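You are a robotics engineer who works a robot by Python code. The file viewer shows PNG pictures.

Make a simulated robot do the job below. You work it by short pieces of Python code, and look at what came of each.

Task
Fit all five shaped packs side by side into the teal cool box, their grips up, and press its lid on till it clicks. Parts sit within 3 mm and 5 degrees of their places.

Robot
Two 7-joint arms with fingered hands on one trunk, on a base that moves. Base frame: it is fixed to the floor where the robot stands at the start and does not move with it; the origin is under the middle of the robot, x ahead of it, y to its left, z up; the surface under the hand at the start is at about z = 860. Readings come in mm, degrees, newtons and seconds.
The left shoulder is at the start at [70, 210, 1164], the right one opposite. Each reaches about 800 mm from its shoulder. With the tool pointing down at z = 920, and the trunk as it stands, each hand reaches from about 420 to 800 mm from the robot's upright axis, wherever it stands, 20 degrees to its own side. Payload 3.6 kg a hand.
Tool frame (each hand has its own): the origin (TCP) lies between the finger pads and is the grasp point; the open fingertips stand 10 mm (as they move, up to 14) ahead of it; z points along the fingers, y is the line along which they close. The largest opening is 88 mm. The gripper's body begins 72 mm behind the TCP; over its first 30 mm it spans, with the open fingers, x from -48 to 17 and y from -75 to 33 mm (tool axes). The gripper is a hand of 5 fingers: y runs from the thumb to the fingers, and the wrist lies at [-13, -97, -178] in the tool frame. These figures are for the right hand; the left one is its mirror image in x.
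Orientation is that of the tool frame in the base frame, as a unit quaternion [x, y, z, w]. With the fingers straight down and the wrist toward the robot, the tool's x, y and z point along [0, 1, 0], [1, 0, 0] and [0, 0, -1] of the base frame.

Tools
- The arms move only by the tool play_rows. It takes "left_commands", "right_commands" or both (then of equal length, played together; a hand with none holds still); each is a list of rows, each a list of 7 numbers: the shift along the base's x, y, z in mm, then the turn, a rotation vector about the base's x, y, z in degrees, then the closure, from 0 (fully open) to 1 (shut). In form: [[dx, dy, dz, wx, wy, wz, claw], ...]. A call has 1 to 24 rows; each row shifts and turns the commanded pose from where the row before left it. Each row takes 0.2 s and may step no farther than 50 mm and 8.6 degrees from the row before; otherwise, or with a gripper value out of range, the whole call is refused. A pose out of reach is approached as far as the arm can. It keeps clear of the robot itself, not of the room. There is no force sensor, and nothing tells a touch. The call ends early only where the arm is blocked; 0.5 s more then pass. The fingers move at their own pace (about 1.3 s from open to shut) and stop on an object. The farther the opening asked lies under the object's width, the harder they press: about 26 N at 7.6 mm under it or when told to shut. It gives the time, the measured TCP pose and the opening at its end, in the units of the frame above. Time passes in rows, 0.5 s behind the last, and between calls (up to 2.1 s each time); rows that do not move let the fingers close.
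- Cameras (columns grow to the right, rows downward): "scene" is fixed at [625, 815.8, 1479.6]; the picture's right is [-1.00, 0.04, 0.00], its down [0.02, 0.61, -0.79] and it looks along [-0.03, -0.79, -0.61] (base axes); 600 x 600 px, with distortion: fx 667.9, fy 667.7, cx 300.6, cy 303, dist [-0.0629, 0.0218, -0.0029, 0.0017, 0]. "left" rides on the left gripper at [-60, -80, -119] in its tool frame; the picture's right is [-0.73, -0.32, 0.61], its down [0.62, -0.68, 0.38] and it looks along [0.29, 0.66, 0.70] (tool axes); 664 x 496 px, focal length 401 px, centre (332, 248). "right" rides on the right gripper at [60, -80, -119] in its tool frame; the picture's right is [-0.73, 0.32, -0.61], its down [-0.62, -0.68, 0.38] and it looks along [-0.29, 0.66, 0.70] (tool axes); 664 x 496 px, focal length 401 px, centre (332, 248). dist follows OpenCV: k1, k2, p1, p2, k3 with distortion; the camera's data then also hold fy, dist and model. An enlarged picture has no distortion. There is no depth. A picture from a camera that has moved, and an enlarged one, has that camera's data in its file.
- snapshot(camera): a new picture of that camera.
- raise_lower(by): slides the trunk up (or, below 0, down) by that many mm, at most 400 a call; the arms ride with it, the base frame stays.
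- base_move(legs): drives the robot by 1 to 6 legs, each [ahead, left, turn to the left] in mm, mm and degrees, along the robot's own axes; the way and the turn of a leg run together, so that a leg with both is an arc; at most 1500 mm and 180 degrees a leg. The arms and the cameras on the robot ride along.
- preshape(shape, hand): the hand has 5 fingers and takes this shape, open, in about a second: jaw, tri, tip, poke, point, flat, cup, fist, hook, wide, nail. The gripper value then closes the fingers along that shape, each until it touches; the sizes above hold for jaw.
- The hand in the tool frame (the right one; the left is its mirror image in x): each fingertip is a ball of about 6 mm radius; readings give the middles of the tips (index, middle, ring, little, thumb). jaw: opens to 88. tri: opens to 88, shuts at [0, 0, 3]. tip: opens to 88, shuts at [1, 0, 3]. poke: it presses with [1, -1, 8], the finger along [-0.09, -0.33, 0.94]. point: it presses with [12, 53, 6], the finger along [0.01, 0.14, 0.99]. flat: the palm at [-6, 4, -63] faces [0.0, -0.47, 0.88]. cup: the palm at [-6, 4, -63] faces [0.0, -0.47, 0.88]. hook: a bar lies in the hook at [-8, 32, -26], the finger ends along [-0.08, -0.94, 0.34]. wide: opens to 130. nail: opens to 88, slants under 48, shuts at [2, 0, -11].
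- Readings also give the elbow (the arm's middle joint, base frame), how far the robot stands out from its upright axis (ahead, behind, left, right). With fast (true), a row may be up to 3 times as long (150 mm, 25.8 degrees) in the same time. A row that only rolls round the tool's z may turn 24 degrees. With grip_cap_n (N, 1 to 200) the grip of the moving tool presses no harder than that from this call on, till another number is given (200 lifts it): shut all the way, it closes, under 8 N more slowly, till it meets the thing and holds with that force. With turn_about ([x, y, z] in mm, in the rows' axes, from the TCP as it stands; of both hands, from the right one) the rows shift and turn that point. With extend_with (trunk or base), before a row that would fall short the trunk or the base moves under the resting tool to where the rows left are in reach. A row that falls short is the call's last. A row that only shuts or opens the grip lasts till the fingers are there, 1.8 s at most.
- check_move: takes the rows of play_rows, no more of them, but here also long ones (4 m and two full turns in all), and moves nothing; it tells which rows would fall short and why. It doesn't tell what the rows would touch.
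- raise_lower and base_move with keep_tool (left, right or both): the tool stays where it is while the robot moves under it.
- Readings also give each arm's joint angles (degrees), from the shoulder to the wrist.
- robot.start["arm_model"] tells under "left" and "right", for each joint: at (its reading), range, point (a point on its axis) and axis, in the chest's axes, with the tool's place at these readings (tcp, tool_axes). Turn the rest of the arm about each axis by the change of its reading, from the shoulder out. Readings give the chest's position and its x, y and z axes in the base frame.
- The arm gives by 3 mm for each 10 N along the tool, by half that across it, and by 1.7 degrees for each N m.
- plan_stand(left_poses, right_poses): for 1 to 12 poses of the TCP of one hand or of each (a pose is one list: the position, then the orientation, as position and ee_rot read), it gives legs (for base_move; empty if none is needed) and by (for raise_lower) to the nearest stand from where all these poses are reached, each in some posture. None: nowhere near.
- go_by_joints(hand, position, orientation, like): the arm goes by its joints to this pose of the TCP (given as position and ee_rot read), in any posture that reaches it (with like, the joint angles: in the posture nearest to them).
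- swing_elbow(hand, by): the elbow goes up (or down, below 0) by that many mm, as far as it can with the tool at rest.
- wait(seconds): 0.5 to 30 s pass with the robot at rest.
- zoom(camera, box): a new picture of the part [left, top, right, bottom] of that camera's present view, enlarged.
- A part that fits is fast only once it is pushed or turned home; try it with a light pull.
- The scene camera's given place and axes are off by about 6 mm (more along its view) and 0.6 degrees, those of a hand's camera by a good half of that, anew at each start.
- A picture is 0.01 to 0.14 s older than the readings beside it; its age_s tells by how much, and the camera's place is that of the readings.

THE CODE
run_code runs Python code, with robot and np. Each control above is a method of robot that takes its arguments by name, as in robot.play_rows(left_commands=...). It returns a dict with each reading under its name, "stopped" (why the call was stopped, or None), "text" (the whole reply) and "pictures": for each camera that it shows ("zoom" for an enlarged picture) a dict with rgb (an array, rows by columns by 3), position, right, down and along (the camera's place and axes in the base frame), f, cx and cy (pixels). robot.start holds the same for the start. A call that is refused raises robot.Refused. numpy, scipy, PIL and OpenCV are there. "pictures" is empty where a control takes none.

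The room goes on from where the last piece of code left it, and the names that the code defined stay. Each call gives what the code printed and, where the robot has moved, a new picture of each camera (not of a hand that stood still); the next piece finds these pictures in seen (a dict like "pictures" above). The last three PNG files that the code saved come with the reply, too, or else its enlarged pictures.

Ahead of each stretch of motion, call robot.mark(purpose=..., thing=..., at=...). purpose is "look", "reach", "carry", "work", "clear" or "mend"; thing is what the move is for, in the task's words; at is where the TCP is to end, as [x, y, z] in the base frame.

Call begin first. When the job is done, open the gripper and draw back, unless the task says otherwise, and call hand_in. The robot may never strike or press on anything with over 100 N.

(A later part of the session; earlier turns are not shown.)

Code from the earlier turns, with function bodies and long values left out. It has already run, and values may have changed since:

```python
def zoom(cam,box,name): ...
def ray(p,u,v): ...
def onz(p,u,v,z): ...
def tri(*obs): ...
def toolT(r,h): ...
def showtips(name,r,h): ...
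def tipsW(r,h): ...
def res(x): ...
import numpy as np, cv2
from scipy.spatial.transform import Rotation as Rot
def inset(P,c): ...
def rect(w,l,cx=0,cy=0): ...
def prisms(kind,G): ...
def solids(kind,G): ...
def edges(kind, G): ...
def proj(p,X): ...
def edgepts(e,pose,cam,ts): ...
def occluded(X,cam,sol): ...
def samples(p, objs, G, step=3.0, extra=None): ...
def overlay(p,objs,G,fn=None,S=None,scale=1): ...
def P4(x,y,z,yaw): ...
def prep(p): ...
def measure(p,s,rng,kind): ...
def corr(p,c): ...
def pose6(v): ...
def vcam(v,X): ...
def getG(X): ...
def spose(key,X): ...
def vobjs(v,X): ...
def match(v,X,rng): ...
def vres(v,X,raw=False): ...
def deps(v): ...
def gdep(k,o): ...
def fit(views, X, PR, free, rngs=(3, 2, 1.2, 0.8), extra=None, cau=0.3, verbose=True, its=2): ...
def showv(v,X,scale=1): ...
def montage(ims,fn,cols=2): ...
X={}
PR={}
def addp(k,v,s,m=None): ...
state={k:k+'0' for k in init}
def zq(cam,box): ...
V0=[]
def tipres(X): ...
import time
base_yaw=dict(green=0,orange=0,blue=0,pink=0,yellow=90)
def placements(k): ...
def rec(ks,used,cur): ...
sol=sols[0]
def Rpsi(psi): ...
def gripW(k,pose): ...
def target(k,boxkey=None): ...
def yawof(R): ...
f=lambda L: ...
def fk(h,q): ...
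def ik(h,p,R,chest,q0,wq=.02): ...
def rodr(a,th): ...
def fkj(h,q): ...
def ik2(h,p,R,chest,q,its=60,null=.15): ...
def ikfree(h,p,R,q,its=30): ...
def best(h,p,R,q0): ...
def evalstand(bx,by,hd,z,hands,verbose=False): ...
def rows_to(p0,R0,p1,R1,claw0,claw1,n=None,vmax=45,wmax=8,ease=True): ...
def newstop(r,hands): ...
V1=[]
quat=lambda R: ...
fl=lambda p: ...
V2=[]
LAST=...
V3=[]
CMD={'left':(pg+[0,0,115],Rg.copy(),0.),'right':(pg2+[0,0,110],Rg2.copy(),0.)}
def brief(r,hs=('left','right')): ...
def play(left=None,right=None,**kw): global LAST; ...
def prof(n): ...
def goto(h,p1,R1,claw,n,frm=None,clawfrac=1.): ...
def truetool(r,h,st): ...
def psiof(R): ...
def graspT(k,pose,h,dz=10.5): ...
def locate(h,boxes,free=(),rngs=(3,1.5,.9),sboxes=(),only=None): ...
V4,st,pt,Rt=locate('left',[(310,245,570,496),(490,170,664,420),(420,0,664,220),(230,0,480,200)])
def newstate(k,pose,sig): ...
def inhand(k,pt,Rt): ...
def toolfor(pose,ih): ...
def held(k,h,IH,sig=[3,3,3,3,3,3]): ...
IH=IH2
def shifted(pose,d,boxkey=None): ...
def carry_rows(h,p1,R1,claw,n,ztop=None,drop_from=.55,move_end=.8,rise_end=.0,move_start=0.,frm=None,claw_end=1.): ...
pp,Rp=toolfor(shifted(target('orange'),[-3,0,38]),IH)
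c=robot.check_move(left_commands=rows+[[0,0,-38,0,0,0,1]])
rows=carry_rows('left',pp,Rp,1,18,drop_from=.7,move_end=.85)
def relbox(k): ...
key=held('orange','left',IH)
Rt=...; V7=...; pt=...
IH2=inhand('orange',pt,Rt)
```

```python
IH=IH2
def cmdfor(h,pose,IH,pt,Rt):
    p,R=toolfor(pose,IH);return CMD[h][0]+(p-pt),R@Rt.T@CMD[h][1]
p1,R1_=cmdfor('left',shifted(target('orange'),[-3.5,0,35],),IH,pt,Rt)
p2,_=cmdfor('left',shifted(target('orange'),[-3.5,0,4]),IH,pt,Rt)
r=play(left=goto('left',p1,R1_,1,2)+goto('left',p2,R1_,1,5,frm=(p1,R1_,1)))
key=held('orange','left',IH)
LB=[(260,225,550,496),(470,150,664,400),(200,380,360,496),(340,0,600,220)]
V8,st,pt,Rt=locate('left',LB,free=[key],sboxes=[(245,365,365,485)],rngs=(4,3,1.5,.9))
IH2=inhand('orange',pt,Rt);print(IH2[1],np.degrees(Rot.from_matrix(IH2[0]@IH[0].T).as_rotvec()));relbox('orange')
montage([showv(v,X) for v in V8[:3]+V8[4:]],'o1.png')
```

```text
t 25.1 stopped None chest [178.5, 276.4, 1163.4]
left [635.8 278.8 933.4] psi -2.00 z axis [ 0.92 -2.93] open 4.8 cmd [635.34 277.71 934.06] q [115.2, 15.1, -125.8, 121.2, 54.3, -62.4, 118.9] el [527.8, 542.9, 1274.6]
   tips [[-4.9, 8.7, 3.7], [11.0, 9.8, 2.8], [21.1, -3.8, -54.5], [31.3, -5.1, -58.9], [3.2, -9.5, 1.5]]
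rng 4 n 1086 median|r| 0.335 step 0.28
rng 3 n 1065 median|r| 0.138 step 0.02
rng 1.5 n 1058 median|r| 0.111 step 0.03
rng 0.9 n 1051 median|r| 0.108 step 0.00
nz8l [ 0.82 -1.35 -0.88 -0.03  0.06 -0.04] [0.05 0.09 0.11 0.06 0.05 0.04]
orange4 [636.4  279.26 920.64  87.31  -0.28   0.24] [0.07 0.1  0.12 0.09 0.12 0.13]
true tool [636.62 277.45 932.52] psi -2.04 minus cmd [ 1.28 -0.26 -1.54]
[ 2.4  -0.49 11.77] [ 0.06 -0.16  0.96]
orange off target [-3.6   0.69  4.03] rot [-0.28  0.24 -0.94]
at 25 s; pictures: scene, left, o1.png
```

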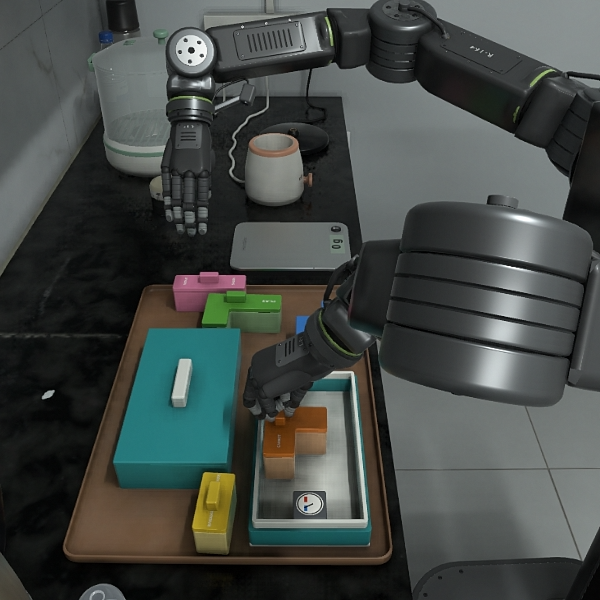

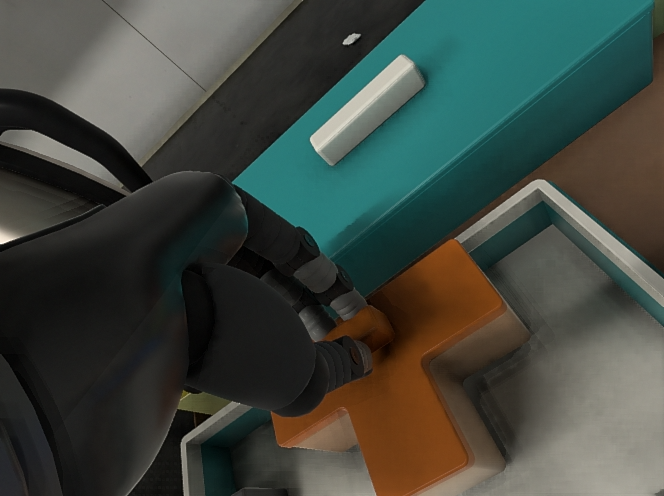

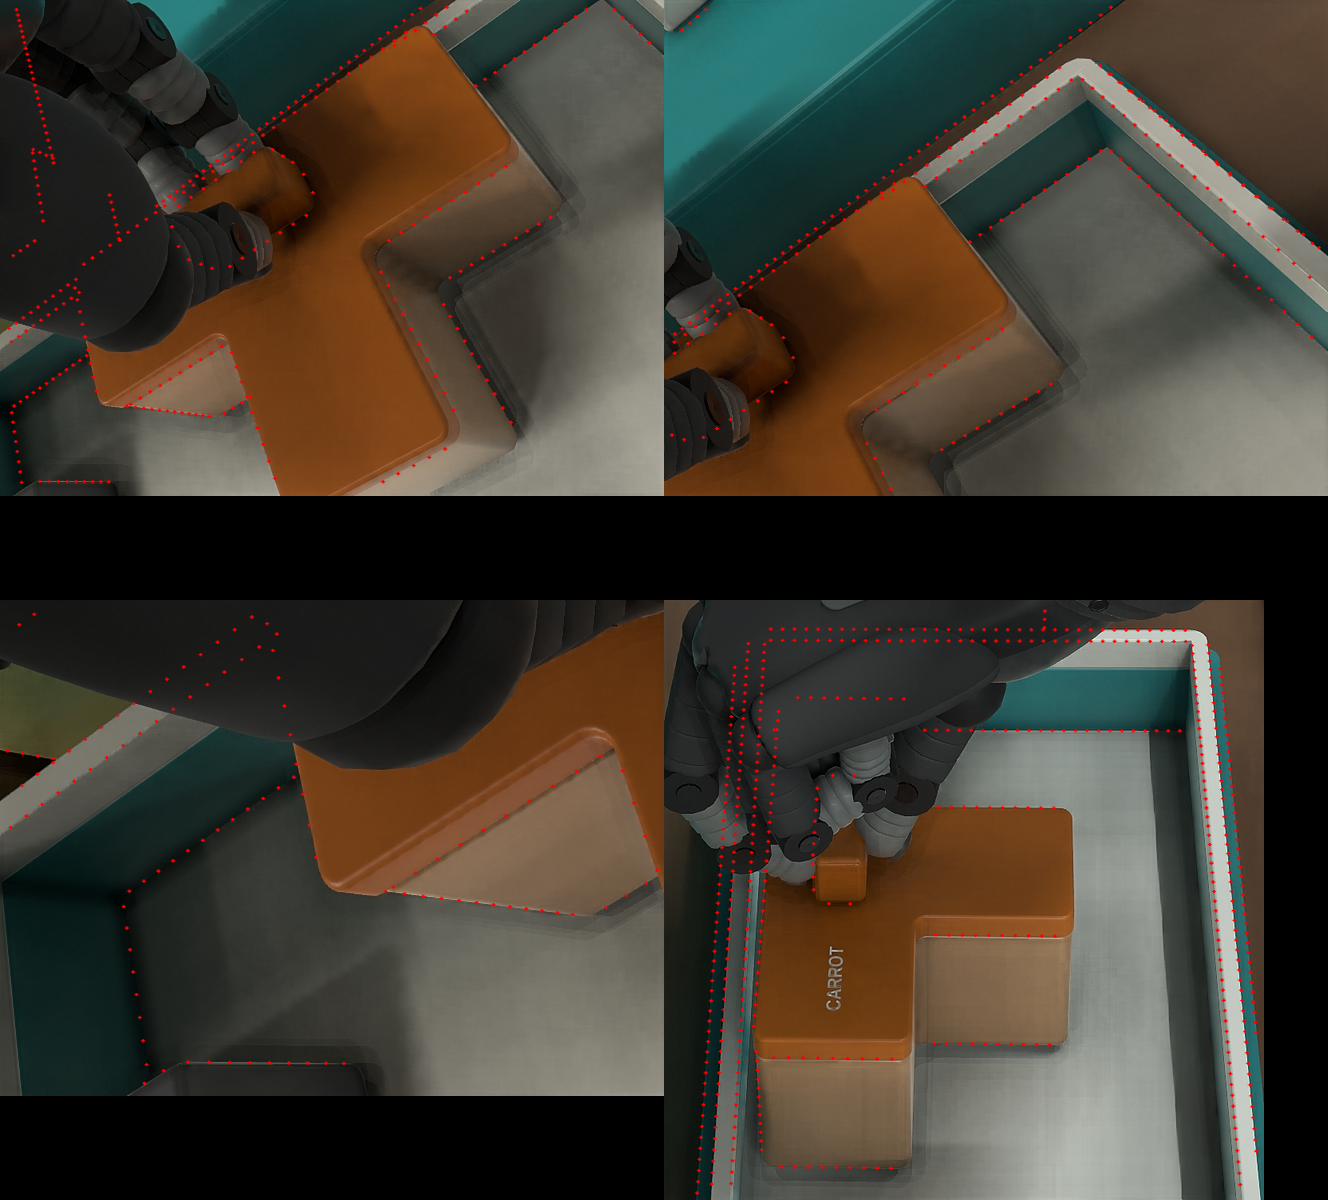

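```python
IH=IH2
p1,R1_=cmdfor('left',shifted(target('orange'),[.8,0,1.5],),IH,pt,Rt)
p2,_=cmdfor('left',shifted(target('orange'),[.8,0,-.8]),IH,pt,Rt)
r=play(left=goto('left',p1,R1_,1,2)+goto('left',p2,R1_,1,1,frm=(p1,R1_,1)))
key=held('orange','left',IH)
V9,st,pt,Rt=locate('left',LB,free=[key],sboxes=[(245,365,365,485)],rngs=(3,1.5,.9))
IH2=inhand('orange',pt,Rt);print(IH2[1],np.degrees(Rot.from_matrix(IH2[0]@IH[0].T).as_rotvec()));relbox('orange')
montage([showv(v,X) for v in V9[:1]+V9[4:]],'o1.png')
```

```text
t 26.2 stopped None chest [178.2, 276.1, 1163.4]
left [638.8 276.7 929.9] psi -1.03 z axis [ 1.36 -2.36] open 5.2 cmd [639.7  276.83 929.22] q [114.5, 14.2, -125.8, 120.0, 54.3, -63.2, 119.4] el [528.3, 537.0, 1274.9]
   tips [[-4.9, 8.7, 3.7], [11.0, 9.8, 2.8], [21.1, -3.8, -54.5], [31.3, -5.1, -58.9], [3.2, -9.5, 1.5]]
rng 3 n 1082 median|r| 0.190 step 0.28
rng 1.5 n 1033 median|r| 0.121 step 0.05
rng 0.9 n 1022 median|r| 0.116 step 0.02
nz9l [ 0.62 -0.21 -1.11 -0.03  0.05  0.01] [0.08 0.09 0.15 0.06 0.06 0.04]
orange5 [640.27 278.04 917.42  88.32   0.15  -0.11] [0.05 0.11 0.11 0.09 0.12 0.14]
true tool [639.42 276.49 928.79] psi -1.02 minus cmd [-0.28 -0.34 -0.43]
[ 2.03  0.55 11.32] [ 0.06 -0.13  0.01]
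orange off target [ 0.3  -0.41  0.81] rot [ 0.15 -0.11  0.08]
at 26 s; pictures: scene, left, o1.png
```

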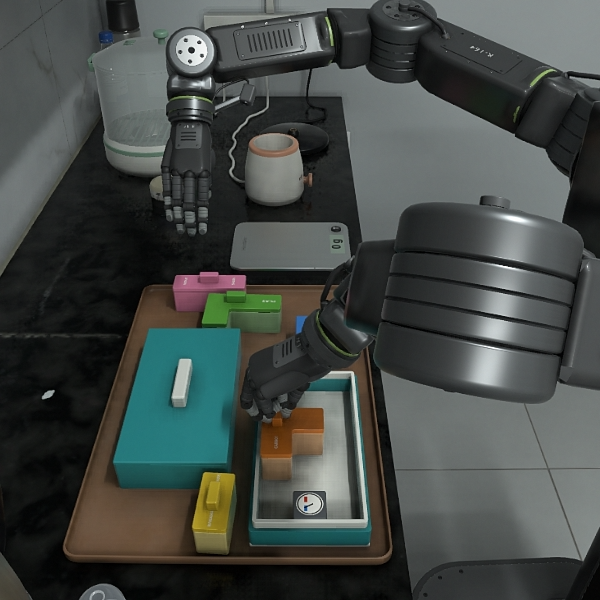

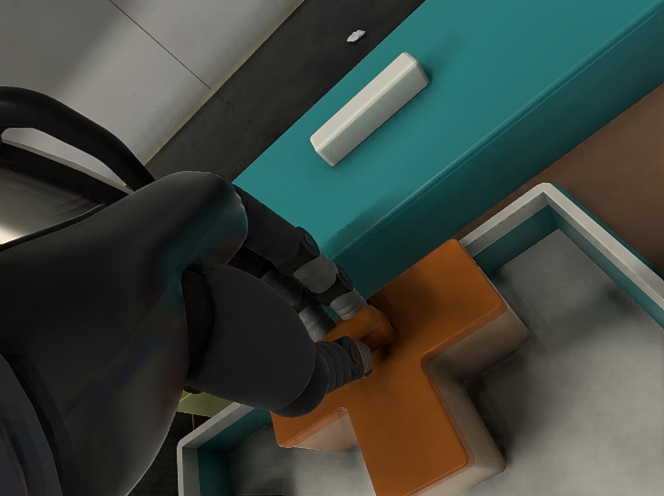

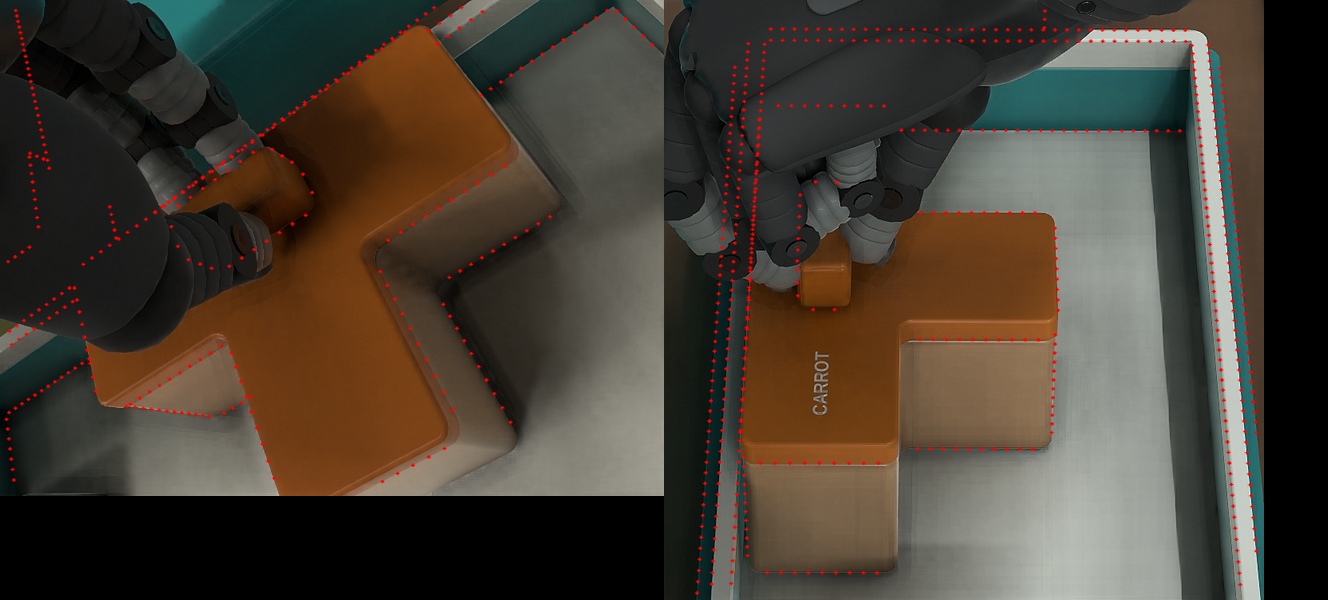

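```python
ch=np.array(LAST['chest position'])
for P in [(500,620,1000),(480,700,1000),(520,700,1030),(450,750,980),(540,600,1000)]:
    print(P,[(psi,)+tuple(np.round(x).tolist() for x in best('left',np.array(P)-ch,Rpsi(psi),LAST['left_joint angles'])[1:]) for psi in(0,-25,-50)])
p0,R0,_=CMD['left']
for P,psi in [((500,650,1000),-20),((480,720,1000),0)]:
    rows=[[0,0,0,0,0,0,.65]]+goto('left',p0+[0,0,35],R0,.65,2,frm=(p0,R0,.65))+goto('left',np.array(P),Rpsi(psi),.65,13,frm=(p0+[0,0,35],R0,.65))
    print(robot.check_move(left_commands=rows)['text'])
```

```text
(500, 620, 1000) [(0, -5.0, [-24.0, 501.0, -38.0]), (-25, -76.0, [66.0, 390.0, 250.0]), (-50, -73.0, [72.0, 414.0, 231.0])]
(480, 700, 1000) [(0, 5.0, [-67.0, 472.0, -89.0]), (-25, -89.0, [65.0, 392.0, 248.0]), (-50, -85.0, [73.0, 415.0, 230.0])]
(520, 700, 1030) [(0, 11.0, [-31.0, 500.0, -30.0]), (-25, -80.0, [34.0, 420.0, 223.0]), (-50, -75.0, [48.0, 445.0, 198.0])]
(450, 750, 980) [(0, 12.0, [-108.0, 452.0, -70.0]), (-25, -98.0, [96.0, 399.0, 241.0]), (-50, -93.0, [87.0, 425.0, 220.0])]
(540, 600, 1000) [(0, -1.0, [35.0, 515.0, -17.0]), (-25, -63.0, [78.0, 424.0, 221.0]), (-50, -61.0, [82.0, 449.0, 194.0])]
left hand would fall short: row 9, 10, 11, 12, 13, 14, 15 (row 9: joint 4 at its end (1 is at the shoulder); short by 11.0 mm and 0.0 degrees; another posture of the arm reaches the last pose; with extend_with the robot looks for a place from which the rows are in reach)
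left fingertips at the last pose, as now bent (base frame): [[506.0, 642.0, 996.0], [513.0, 657.0, 997.0], [503.0, 671.0, 1055.0], [506.0, 681.0, 1059.0], [492.0, 656.0, 998.0]]
left hand would fall short: row 9, 10, 11, 12, 13, 14, 15, 16 (row 9: joint 4 at its end (1 is at the shoulder); short by 46.0 mm and 0.0 degrees; another posture of the arm reaches the last pose; with extend_with the robot looks for a place from which the rows are in reach)
left fingertips at the last pose, as now bent (base frame): [[489.0, 715.0, 996.0], [490.0, 731.0, 997.0], [476.0, 741.0, 1055.0], [475.0, 751.0, 1059.0], [471.0, 723.0, 998.0]]
at 26 s; pictures: scene
```

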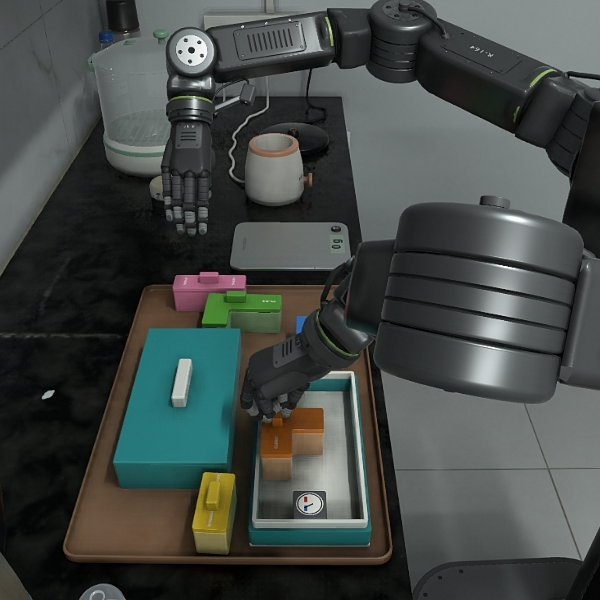

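```python
robot.mark(purpose='clear',thing='orange carrot pack',at=[490,770,1020])
r=play(left=[[0,0,0,0,0,0,.66]]+goto('left',p0+[0,0,32],R0,.66,2,frm=(p0,R0,.66)))
key=newstate('orange',spose(state['orange'],X),[3,3,2,3,0,0]);X[key][4:]=0
V10,st,pt,Rt=locate('left',[(290,240,580,496),(470,170,664,400),(200,380,400,496),(340,0,600,220)],free=[key],sboxes=[(245,365,365,485)],rngs=(3,1.5,.9))
relbox('orange')
montage([showv(v,X) for v in V10[:1]+V10[4:]],'o1.png')
```

```text
t 28.5 stopped None chest [180.2, 275.3, 1164.0]
left [639.4 276.5 961. ] psi -1.02 z axis [ 1.35 -2.53] open 30.9 cmd [639.7  276.83 961.22] q [118.9, 15.6, -123.8, 120.9, 59.8, -62.9, 116.0] el [519.3, 546.1, 1296.0]
   tips [[-6.6, 22.2, 2.7], [7.1, 21.4, 2.8], [20.8, -5.9, -46.7], [30.0, -6.9, -51.5], [0.0, -21.2, 1.2]]
rng 3 n 1204 median|r| 0.146 step 0.08
rng 1.5 n 1193 median|r| 0.123 step 0.03
rng 0.9 n 1192 median|r| 0.110 step 0.02
nz10l [-0.04 -0.45  0.35  0.02  0.03  0.06] [0.05 0.07 0.08 0.03 0.05 0.02]
orange6 [640.26 278.07 917.46  88.19   0.     0.  ] [0.04 0.07 0.08 0.07 0.   0.  ]
true tool [639.36 276.05 961.35] psi -0.97 minus cmd [-0.34 -0.79  0.13]
orange off target [ 0.29 -0.38  0.86] rot [ 0.    0.   -0.05]
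at 28 s; pictures: scene, left, o1.png
```

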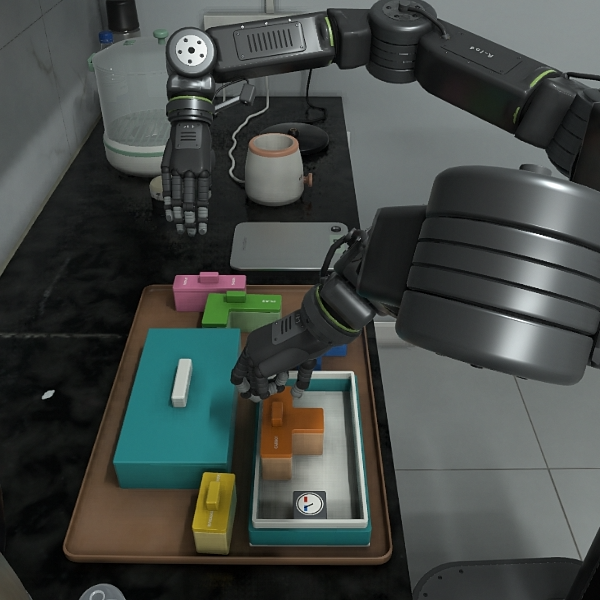

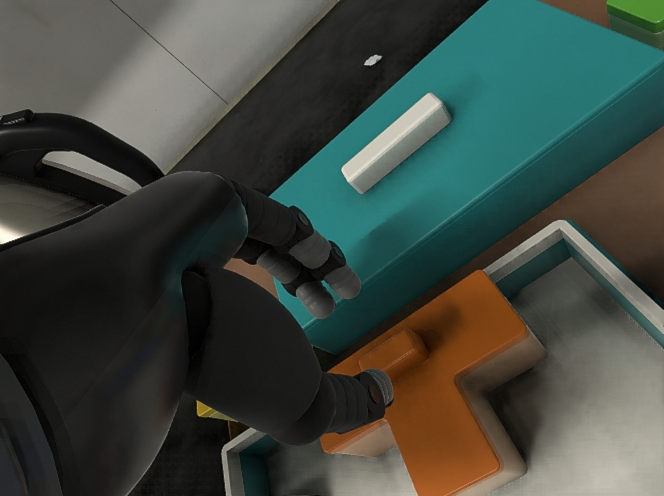

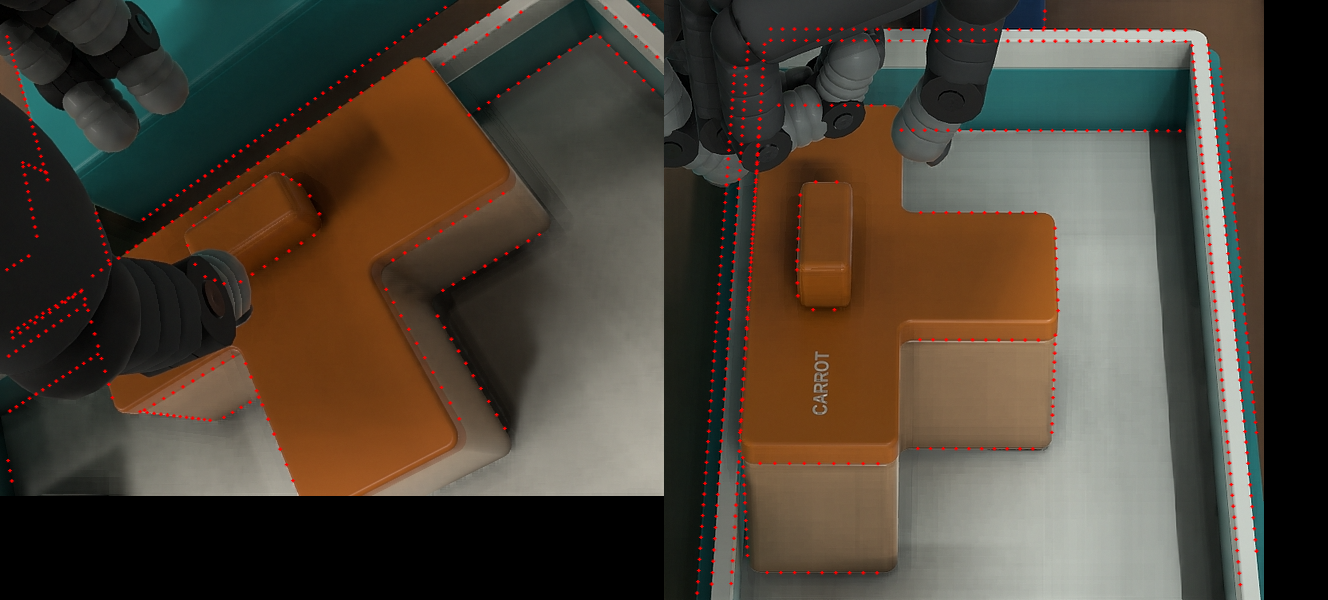

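```python
from scipy.interpolate import CubicSpline
def spline_rows(h,way,R1,claw,n,frm=None,rot=(0,1),clawspan=(0,1)):
    p0,R0,c0=frm or CMD[h];W=np.array([p0]+[np.array(w,float) for w in way]);u=np.r_[0,np.cumsum(np.linalg.norm(np.diff(W,axis=0),axis=1))];cs=CubicSpline(u/u[-1],W,bc_type='natural')
    s=np.r_[0,np.cumsum(prof(n))];P=cs(s);w=np.degrees(Rot.from_matrix(R1@R0.T).as_rotvec());t=np.linspace(0,1,n+1)
    f=np.clip((t-rot[0])/(rot[1]-rot[0]),0,1);f=.6*f+.4*f*f*(3-2*f);g=np.clip((t-clawspan[0])/(clawspan[1]-clawspan[0]),0,1)
    return [[*map(float,P[i+1]-P[i]),*map(float,w*(f[i+1]-f[i])),float(c0+(claw-c0)*g[i+1])] for i in range(n)]
rowsL=spline_rows('left',[(640,430,1005),(605,620,1020),(500,790,1020)],Rpsi(30),.66,17)
print(np.abs(np.array(rowsL)).max(0),np.linalg.norm(np.array(rowsL)[:,:3],axis=1).max())
pg,Rg=graspT('green',spose('green0',X),'right',dz=10)
rowsR=goto('right',pg+[0,0,24],Rg,.65,6,clawfrac=.7)
c=robot.check_move(left_commands=rowsL,right_commands=rowsR+[[0,0,0,0,0,0,.65]]*(len(rowsL)-len(rowsR)));print(c['text'])
print(best('left',np.array([500,790,1020])-ch,Rpsi(30),[40,60,-60,120,20,-70,70]))
```

```text
[18.99 42.52  9.15  0.15  0.14  2.19  0.66] 43.33755580832231
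every row is in reach
left fingertips at the last pose, as now bent (base frame): [[521.0, 795.0, 1017.0], [514.0, 808.0, 1017.0], [484.0, 805.0, 1066.0], [479.0, 813.0, 1072.0], [481.0, 779.0, 1018.0]]
right fingertips at the last pose, as now bent (base frame): [[696.0, 89.0, 942.0], [710.0, 89.0, 941.0], [724.0, 88.0, 944.0], [737.0, 85.0, 960.0], [695.0, -10.0, 943.0]]
(array([ 80.63, 120.36, -77.55, 127.79,  71.73, -62.27,  44.04]), np.float64(16.20896662858597), array([-60.77, 488.2 ,  27.89]))
at 28 s; pictures: scene
```

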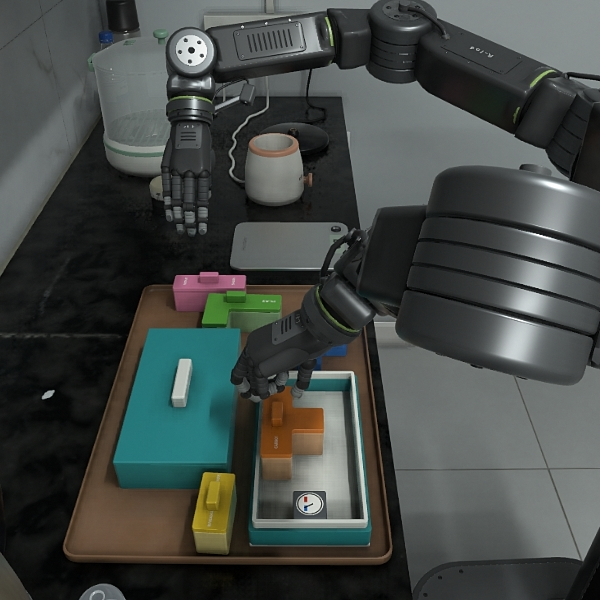

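```python
r=play(left=rowsL)
robot.mark(purpose='reach',thing='green peas pack',at=fl(pg))
r=robot.preshape(shape='tri',hand='right')
r=play(right=rowsR)
```

```text
t 32.9 stopped None chest [176.4, 277.8, 1163.9]
left [ 499.9  789.2 1020.7] psi 30.10 z axis [0.16 0.04] open 30.9 cmd [ 500.  790. 1020.] q [94.3, 120.0, -85.5, 128.9, 69.4, -69.0, 42.2] el [119.5, 768.3, 1155.9]
   tips [[-6.6, 22.2, 2.7], [7.1, 21.4, 2.8], [20.8, -5.9, -46.7], [30.0, -6.9, -51.5], [0.0, -21.2, 1.2]]
t 35.9 stopped None chest [177.1, 277.6, 1165.8]
right [698.7  39.5 942.3] psi 86.56 z axis [-0.23 -0.11] open 29.3 cmd [697.99  39.74 943.55] q [102.0, 54.3, -115.7, 85.8, 135.0, -58.8, -72.8] el [441.5, -169.2, 1195.4]
   tips [[7.3, 20.9, 2.6], [-7.4, 20.9, 2.6], [-20.7, -6.3, -46.8], [-31.0, -7.1, -51.7], [0.7, -21.9, 3.3]]
at 36 s; pictures: scene, right, left
```

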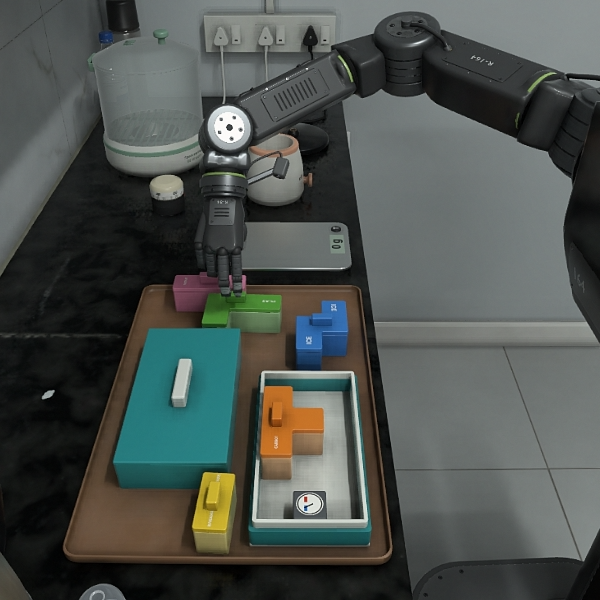

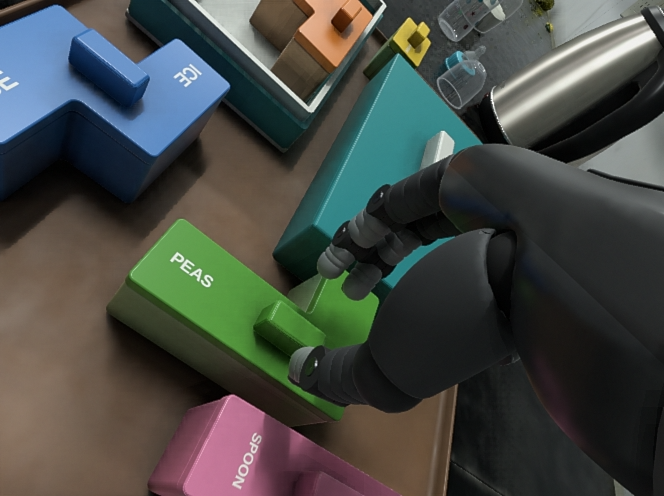

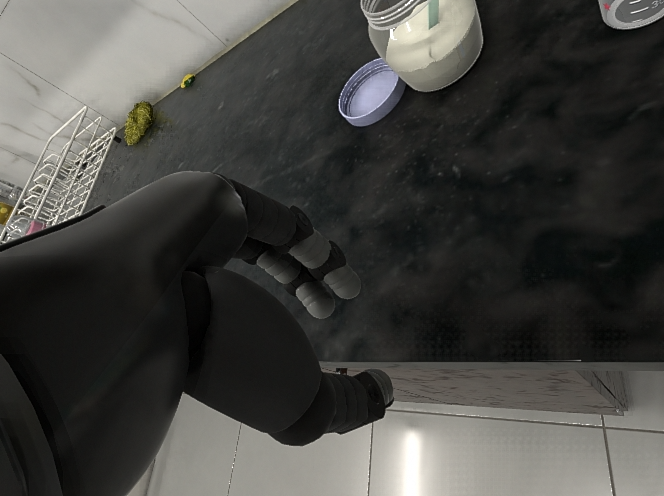

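```python
POLY=dict(open=[(664,160),(560,156),(480,136),(445,146),(420,163),(370,183),(333,223),(308,262),(323,285),(345,305),(366,305),(360,333),(325,338),(288,343),(281,378),(320,407),(400,420),(450,402),(515,367),(545,440),(610,496),(664,496)],
 shut=[(664,160),(560,156),(480,136),(440,146),(400,185),(345,222),(312,262),(283,300),(283,340),(285,375),(335,400),(370,422),(430,410),(515,367),(545,440),(610,496),(664,496)])
POLYL=dict(open=[(0,235),(100,200),(170,166),(225,168),(305,205),(350,250),(366,290),(335,322),(325,345),(335,368),(395,365),(398,410),(300,450),(190,405),(160,496),(0,496)],
 shut=[(0,235),(100,200),(170,166),(225,168),(310,218),(355,262),(375,305),(380,372),(300,422),(190,400),(160,496),(0,496)])
def addmask(p,poly):
    P=(np.array(poly,float)-[332,248])/400.6*p['f']+[p['cx'],p['cy']]
    m=np.zeros(p['rgb'].shape[:2],np.uint8);cv2.fillPoly(m,[np.round(P).astype(np.int32)],1);p['mask']=m>0
def locate(h,boxes,free=(),rngs=(3,1.5,.9),sboxes=(),only=None,poly=None):
    st=newstop(LAST,[h]);V=[dict(p=zq(h,b),cam=h[0],objs=dict(state),only=only,**st[h[0]]) for b in boxes]
    poly=poly or ('shut' if CMD[h][2]>.8 else 'open')
    for v in V: addmask(v['p'],(POLY if h=='right' else POLYL)[poly])
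    V+=[dict(p=zq('scene',b),cam='s',objs=dict(state),only=only) for b in sboxes]
    SD=fit(V,X,PR,[st[h[0]]['nz']]+list(free),rngs=rngs,verbose=False)
    for k in SD: print(k,X[k],SD[k])
    print('median resid',[round(float(np.median(np.abs(vres(v,X,True)))),2) if v['M'] else None for v in V])
    p,R=truetool(LAST,h,st);print('true tool',p,'psi %.2f'%psiof(R),'minus cmd',p-CMD[h][0])
    return V,st,p,R
V11,st,pt,Rt=locate('right',[(95,205,395,430),(0,0,260,205),(200,0,440,180),(130,360,330,496)],sboxes=[(245,365,365,485),(245,430,375,560)])
for v in V4[:]+V10[:4]: addmask(v['p'],POLYL['open'])
VALL=V0+V1+V2+V3+V4+V10[:4]+V11
free=[k for k in X if k.startswith('G_') or k.startswith('cam') or k.endswith('0') and not k.startswith('nz')]+sorted({v['nz'] for v in VALL if v.get('nz')})+[state['orange']]
PR['G_caph'][1][0]=0
t=time.time();SD=fit(VALL,X,PR,free,rngs=(1.2,.8),extra=tipres);print(time.time()-t)
for k in free: print(k,X[k],SD[k])
relbox('orange');pt,Rt=truetool(LAST,'right',st);print(pt,pt-CMD['right'][0])
montage([showv(v,X) for v in [V11[0],V11[2],V11[4],V11[5]]],'o1.png')
```

```text
nz11r [ 0.41 -0.6   0.8   0.1  -0.12  0.01] [0.06 0.04 0.11 0.02 0.03 0.01]
median resid [0.14, 0.06, 0.11, 0.06, 0.1, 0.12]
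true tool [699.11  38.9  943.1 ] psi 86.58 minus cmd [ 1.12 -0.85 -0.45]
rng 1.2 n 10910 median|r| 0.085 step 0.02
rng 0.8 n 10893 median|r| 0.079 step 0.01
63.188167572021484
cam_s [-7.65 -3.48  3.9   1.05 -0.07 -0.38] [0.91 0.4  0.99 0.02 0.06 0.05]
cam_l [-3.13 -3.66  2.63 -0.18  0.18  0.01] [0.64 0.54 0.53 0.07 0.06 0.07]
cam_r [-2.28  2.66  2.23  0.   -0.11 -0.02] [0.41 0.45 0.53 0.08 0.07 0.08]
G_a [36.01] [0.05]
G_c [0.6] [0.02]
G_c2 [1.06] [0.03]
G_caph [6.] [0.]
G_h [43.96] [0.09]
G_rf [1.2] [0.]
G_gl [27.82] [0.05]
G_gw [11.9] [0.04]
G_gh [13.98] [0.04]
G_rw [117.31] [0.15]
G_rl [225.36] [0.28]
G_rh [10.82] [0.07]
G_iw [109.07] [0.14]
G_il [216.98] [0.27]
G_dep [31.7] [0.11]
G_bw [125.23] [0.16]
G_bl [231.] [0.3]
G_bh [38.] [0.]
G_tw [34.93] [0.09]
G_tx [0.] [0.]
G_ty [90.16] [0.12]
G_tz [-0.02] [0.1]
G_lw [124.76] [0.16]
G_ll [232.83] [0.29]
G_lh [44.61] [0.1]
G_lrf [1.] [0.]
G_hw [15.6] [0.06]
G_hl [69.73] [0.1]
G_hh [18.13] [0.07]
G_gx_green [-7.19] [0.05]
G_gy_green [0.02] [0.05]
G_z0 [865.62] [0.53]
green0 [705.1   39.37   0.    -3.48   0.     0.  ] [0.34 0.38 0.   0.09 0.   0.  ]
orange0 [787.24 362.91   0.     0.73   0.     0.  ] [0.46 0.42 0.   0.08 0.   0.  ]
blue0 [578.29  95.24   0.    -1.77   0.     0.  ] [0.29 0.38 0.   0.09 0.   0.  ]
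pink0 [740.01  -9.71   0.    -1.81   0.     0.  ] [0.38 0.42 0.   0.09 0.   0.  ]
yellow0 [705.62 383.53   0.    84.94   0.     0.  ] [0.43 0.42 0.   0.1  0.   0.  ]
box0 [604.48 297.55   0.72  -1.75   0.     0.  ] [0.33 0.39 0.09 0.08 0.   0.  ]
lid0 [754.78 217.92   0.    -1.4    0.     0.  ] [0.35 0.35 0.   0.08 0.   0.  ]
nz0l [-0.6   0.22  0.76 -0.05  0.14 -0.01] [0.45 0.46 0.46 0.06 0.06 0.06]
nz0r [-0.03  0.45 -0.22  0.03  0.1   0.01] [0.49 0.49 0.46 0.08 0.08 0.07]
nz10l [-0.09 -0.09  0.66 -0.01  0.04  0.04] [0.46 0.47 0.4  0.06 0.07 0.06]
nz11r [ 0.36 -0.43  0.72  0.07 -0.09  0.01] [0.39 0.46 0.4  0.07 0.07 0.06]
nz1l [ 0.83 -0.31  0.15  0.01 -0.03 -0.01] [0.66 0.64 0.72 0.09 0.1  0.09]
nz1r [-0.66  0.42 -0.93  0.02 -0.02 -0.05] [0.48 0.47 0.39 0.07 0.09 0.06]
nz2r [0.66 0.12 0.41 0.02 0.03 0.02] [0.41 0.48 0.38 0.07 0.06 0.06]
nz3l [ 0.69 -0.06 -0.3  -0.04  0.04 -0.01] [0.45 0.47 0.4  0.06 0.06 0.06]
nz4l [-0.44 -0.05 -1.19 -0.07 -0.08  0.  ] [0.45 0.47 0.41 0.06 0.07 0.06]
orange6 [640.15 278.03 917.48  88.18   0.     0.  ] [0.32 0.37 0.5  0.09 0.   0.  ]
orange off target [ 0.24 -0.41  0.89] rot [ 0.    0.   -0.07]
[699.06  39.07 943.02] [ 1.08 -0.67 -0.53]
at 36 s; pictures: o1.png
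```

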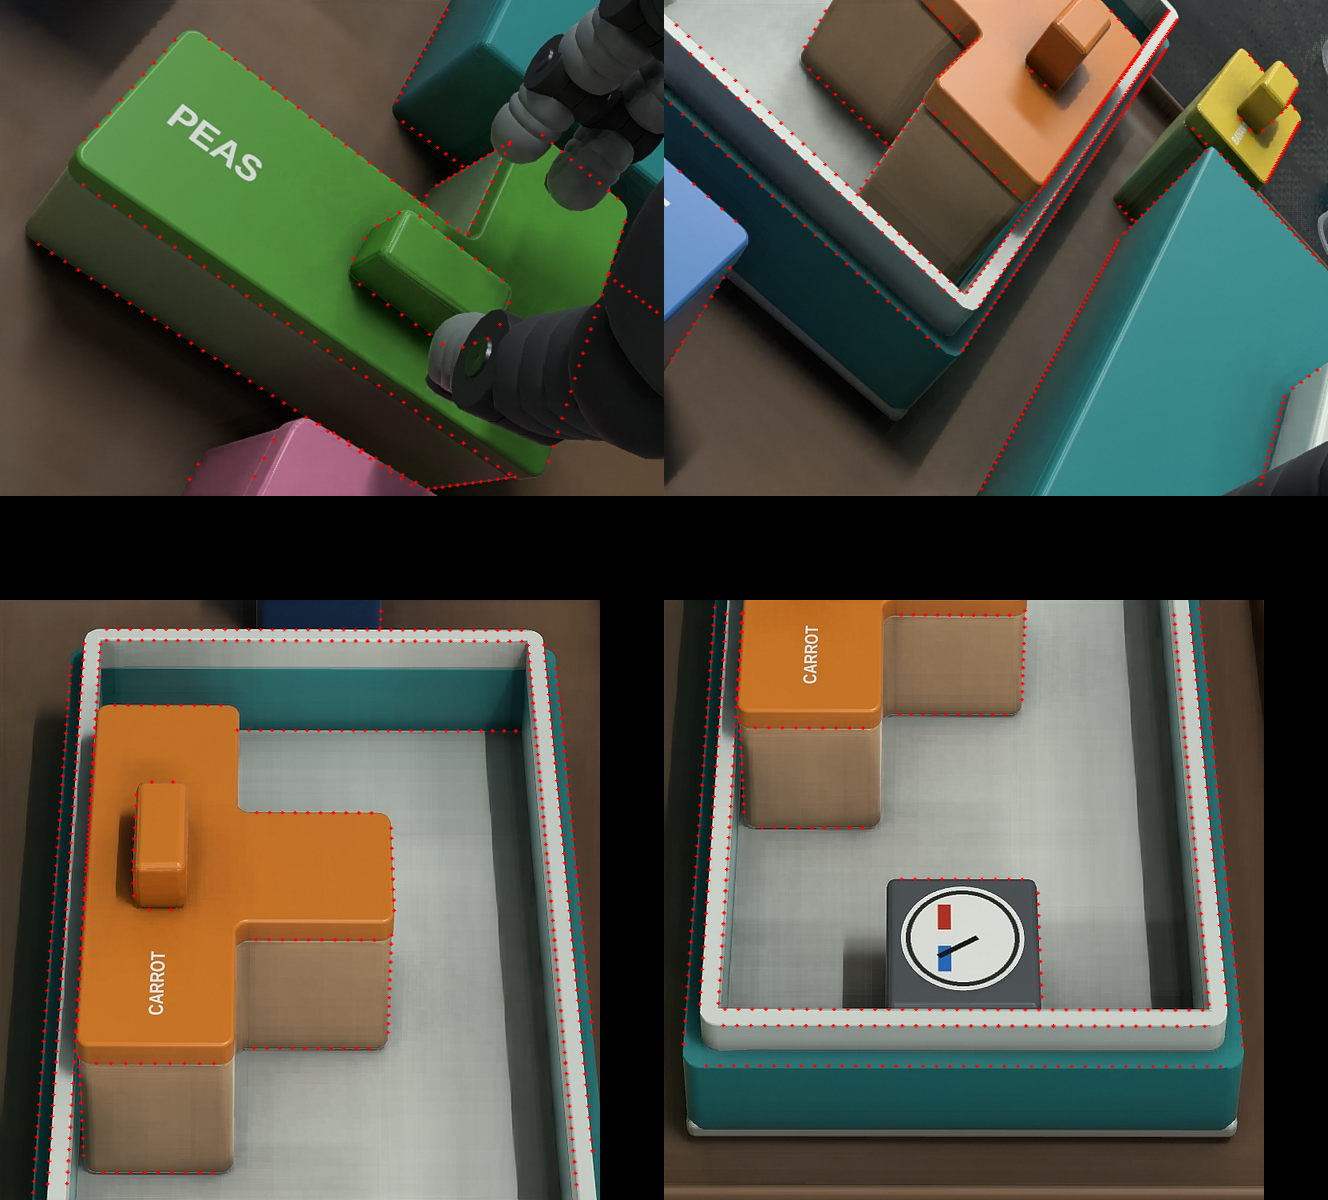

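```python
def target(k,boxkey=None):
    G=getG(X);Rb,tb=spose(boxkey or state['box'],X);_,rot,ref=sol[k]
    t=tb+Rb@np.r_[(np.array(ref)-[1,2.5])*G['a'],G['h']-G['dep']+.89]
    return Rb@Rot.from_euler('z',base_yaw[k]+rot,degrees=True).as_matrix(),t
pg,Rg=graspT('green',spose('green0',X),'right',dz=10.3)
tgt=CMD['right'][0]+(pg-pt)
r=play(right=goto('right',tgt,CMD['right'][1],.65,3)+[[0,0,0,0,0,0,.65],[0,0,0,0,0,0,1.0]],grip_cap_n=13)
key=newstate('green',spose('green0',X),[3,3,3,3,3,3])
RB=[(100,195,400,420),(0,0,260,205),(200,0,440,180),(130,360,330,496)]
V12,st,pt,Rt=locate('right',RB,free=[key],sboxes=[(170,260,300,350)])
print(spose('green0',X)[1],X['green0'][3]);IH=inhand('green',pt,Rt);print(IH[1])
montage([showv(V12[0],X),zq('right',(240,270,370,380))['rgb']],'o1.png')
```

```text
t 38.7 stopped None chest [176.6, 277.7, 1162.6]
right [695.4  40.7 919.8] psi 86.45 z axis [-0.23  0.01] open 6.8 cmd [696.84  40.5  920.41] q [101.0, 53.8, -118.0, 85.7, 136.1, -56.1, -74.9] el [448.4, -164.8, 1187.5]
   tips [[6.5, 8.9, 2.8], [-7.7, 9.2, 2.6], [-20.9, -5.6, -51.0], [-29.1, -5.4, -55.9], [-0.2, -10.6, 2.1]]
nz12r [ 1.49 -1.18 -0.52  0.05 -0.04 -0.1 ] [0.07 0.08 0.16 0.03 0.04 0.02]
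green1 [705.25  39.47 909.51  -3.52  -0.36   0.11] [0.1  0.15 0.14 0.2  0.27 0.19]
median resid [0.2, 0.07, 0.15, 0.03, 0.07]
true tool [696.89  39.52 919.28] psi 86.35 minus cmd [ 0.05 -0.98 -1.13]
[705.1   39.37 909.58] -3.47963346818995
[-8.38  0.47  9.74]
at 39 s; pictures: scene, right, o1.png
```

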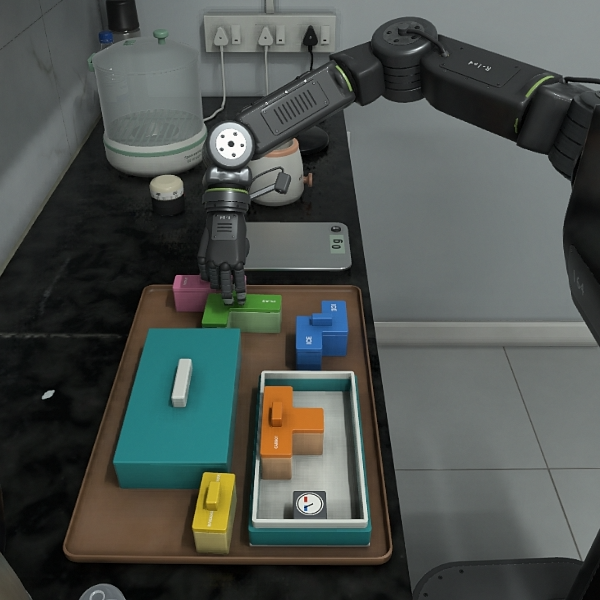

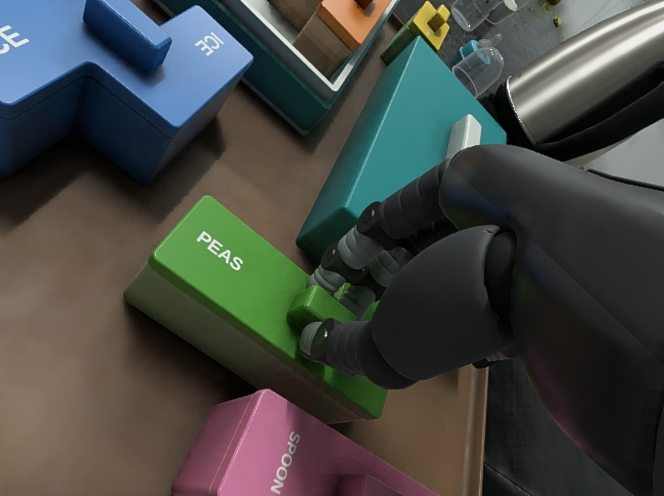

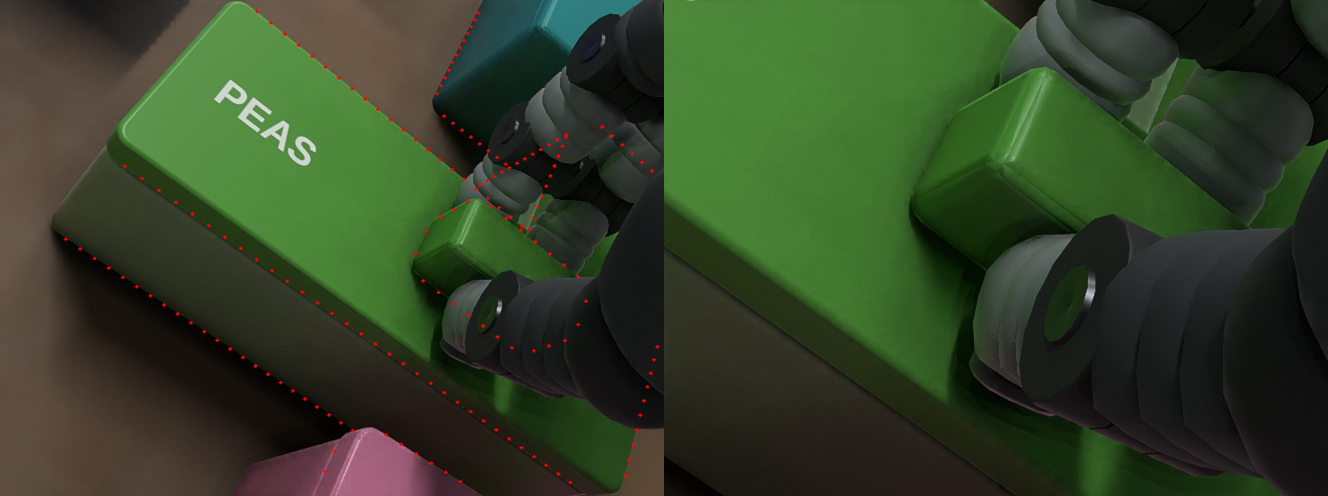

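```python
pp,Rp=cmdfor('right',shifted(target('green'),[-3,-3,50]),IH,pt,Rt);print(pp,psiof(Rp))
rows=carry_rows('right',pp,Rp,1,23,ztop=CMD['right'][0][2]+80,rise_end=.22,move_start=.16,move_end=.92,drop_from=.8)
A=np.array(rows);print(np.linalg.norm(A[:,:3],axis=1).max(),np.linalg.norm(A[:,3:6],axis=1).max());print(np.cumsum(A[:7,:6],0).round(1))
c=robot.check_move(right_commands=rows+[[0,0,-50,0,0,0,1]]);print(c['text'])
if 'every row is in reach' in c['text']:
    robot.mark(purpose='carry',thing='green peas pack',at=fl(toolfor(target('green'),IH)[0]))
    r=play(right=rows)
```

```text
[563.97 269.1  978.37] -1.722620040654202
21.125413626060663 6.807945900945332
[[  0.    0.   10.4   0.   -0.   -0. ]
 [  0.    0.   28.8   0.   -0.   -0. ]
 [  0.    0.   49.9   0.   -0.   -0. ]
 [ -0.8   1.4  68.6   0.   -0.   -0.5]
 [ -4.5   7.8  79.7   0.   -0.   -3. ]
 [ -9.8  16.8  80.    0.   -0.   -6.5]
 [-16.4  28.2  80.    0.   -0.  -10.9]]
every row is in reach
right fingertips at the last pose, as now bent (base frame): [[573.0, 275.0, 925.0], [573.0, 261.0, 925.0], [557.0, 248.0, 979.0], [557.0, 239.0, 984.0], [553.0, 269.0, 926.0]]
t 44.7 stopped None chest [176.2, 278.8, 1162.0]
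right [564.9 269.1 977.3] psi -1.62 z axis [ 0.16 -0.16] open 7.2 cmd [563.97 269.1  978.37] q [124.3, 13.1, -119.9, 133.0, 66.7, -71.1, 125.8] el [506.7, 20.6, 1324.4]
   tips [[6.5, 8.9, 2.8], [-7.7, 9.2, 2.6], [-21.1, -2.6, -55.0], [-31.9, -4.0, -58.6], [0.3, -10.4, 2.5]]
at 45 s; pictures: scene, right
```

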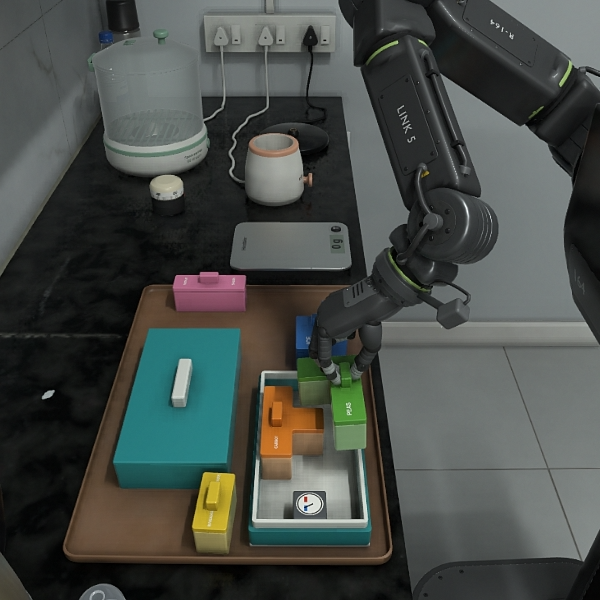

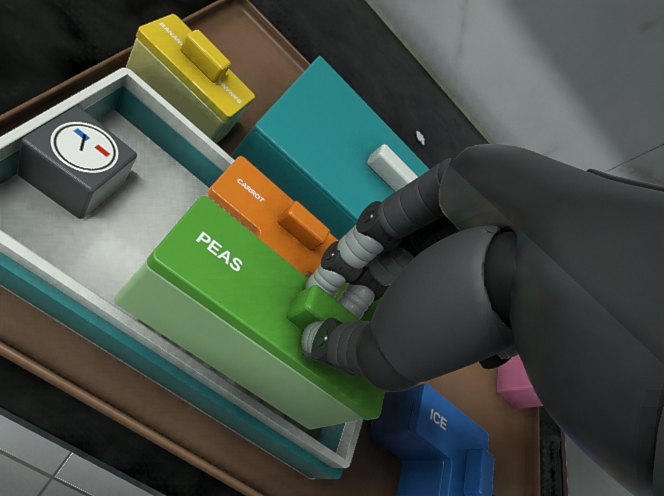

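```python
key=held('green','right',IH)
RB2=[(100,185,400,440),(0,55,260,260),(120,0,380,260),(230,380,480,496)]
def meas(k,boxes,sboxes,free=(),rngs=(4,2.5,1.5,.9),show=(0,1,-1)):
    global pt,Rt,IH,VV,st
    key=held(k,'right',IH)
    VV,st,pt,Rt=locate('right',boxes,free=[key]+list(free),sboxes=sboxes,rngs=rngs)
    IH2=inhand(k,pt,Rt);print('in hand',IH2[1],'change',IH2[1]-IH[1],np.degrees(Rot.from_matrix(IH2[0]@IH[0].T).as_rotvec()));IH=IH2
    if k!='lid': relbox(k)
    montage([showv(VV[i],X) for i in show],'o1.png')
meas('green',RB2,[(255,350,380,475)],show=(0,1,3,4))
```

```text
nz13r [ 0.47  1.02 -0.13  0.09 -0.03  0.01] [0.04 0.09 0.06 0.03 0.02 0.02]
green3 [563.18 261.06 967.   -90.39   1.62   3.61] [0.06 0.2  0.17 0.1  0.14 0.17]
median resid [0.09, 0.09, 0.09, 0.1, 0.11]
true tool [565.37 270.12 977.17] psi -1.61 minus cmd [ 1.4   1.02 -1.2 ]
in hand [-9.11 -1.97 10.17] change [-0.73 -2.44  0.43] [ 3.42  1.73 -1.09]
green off target [-4.15 -1.73 49.51] rot [1.66 3.59 1.37]
at 45 s; pictures: o1.png
```

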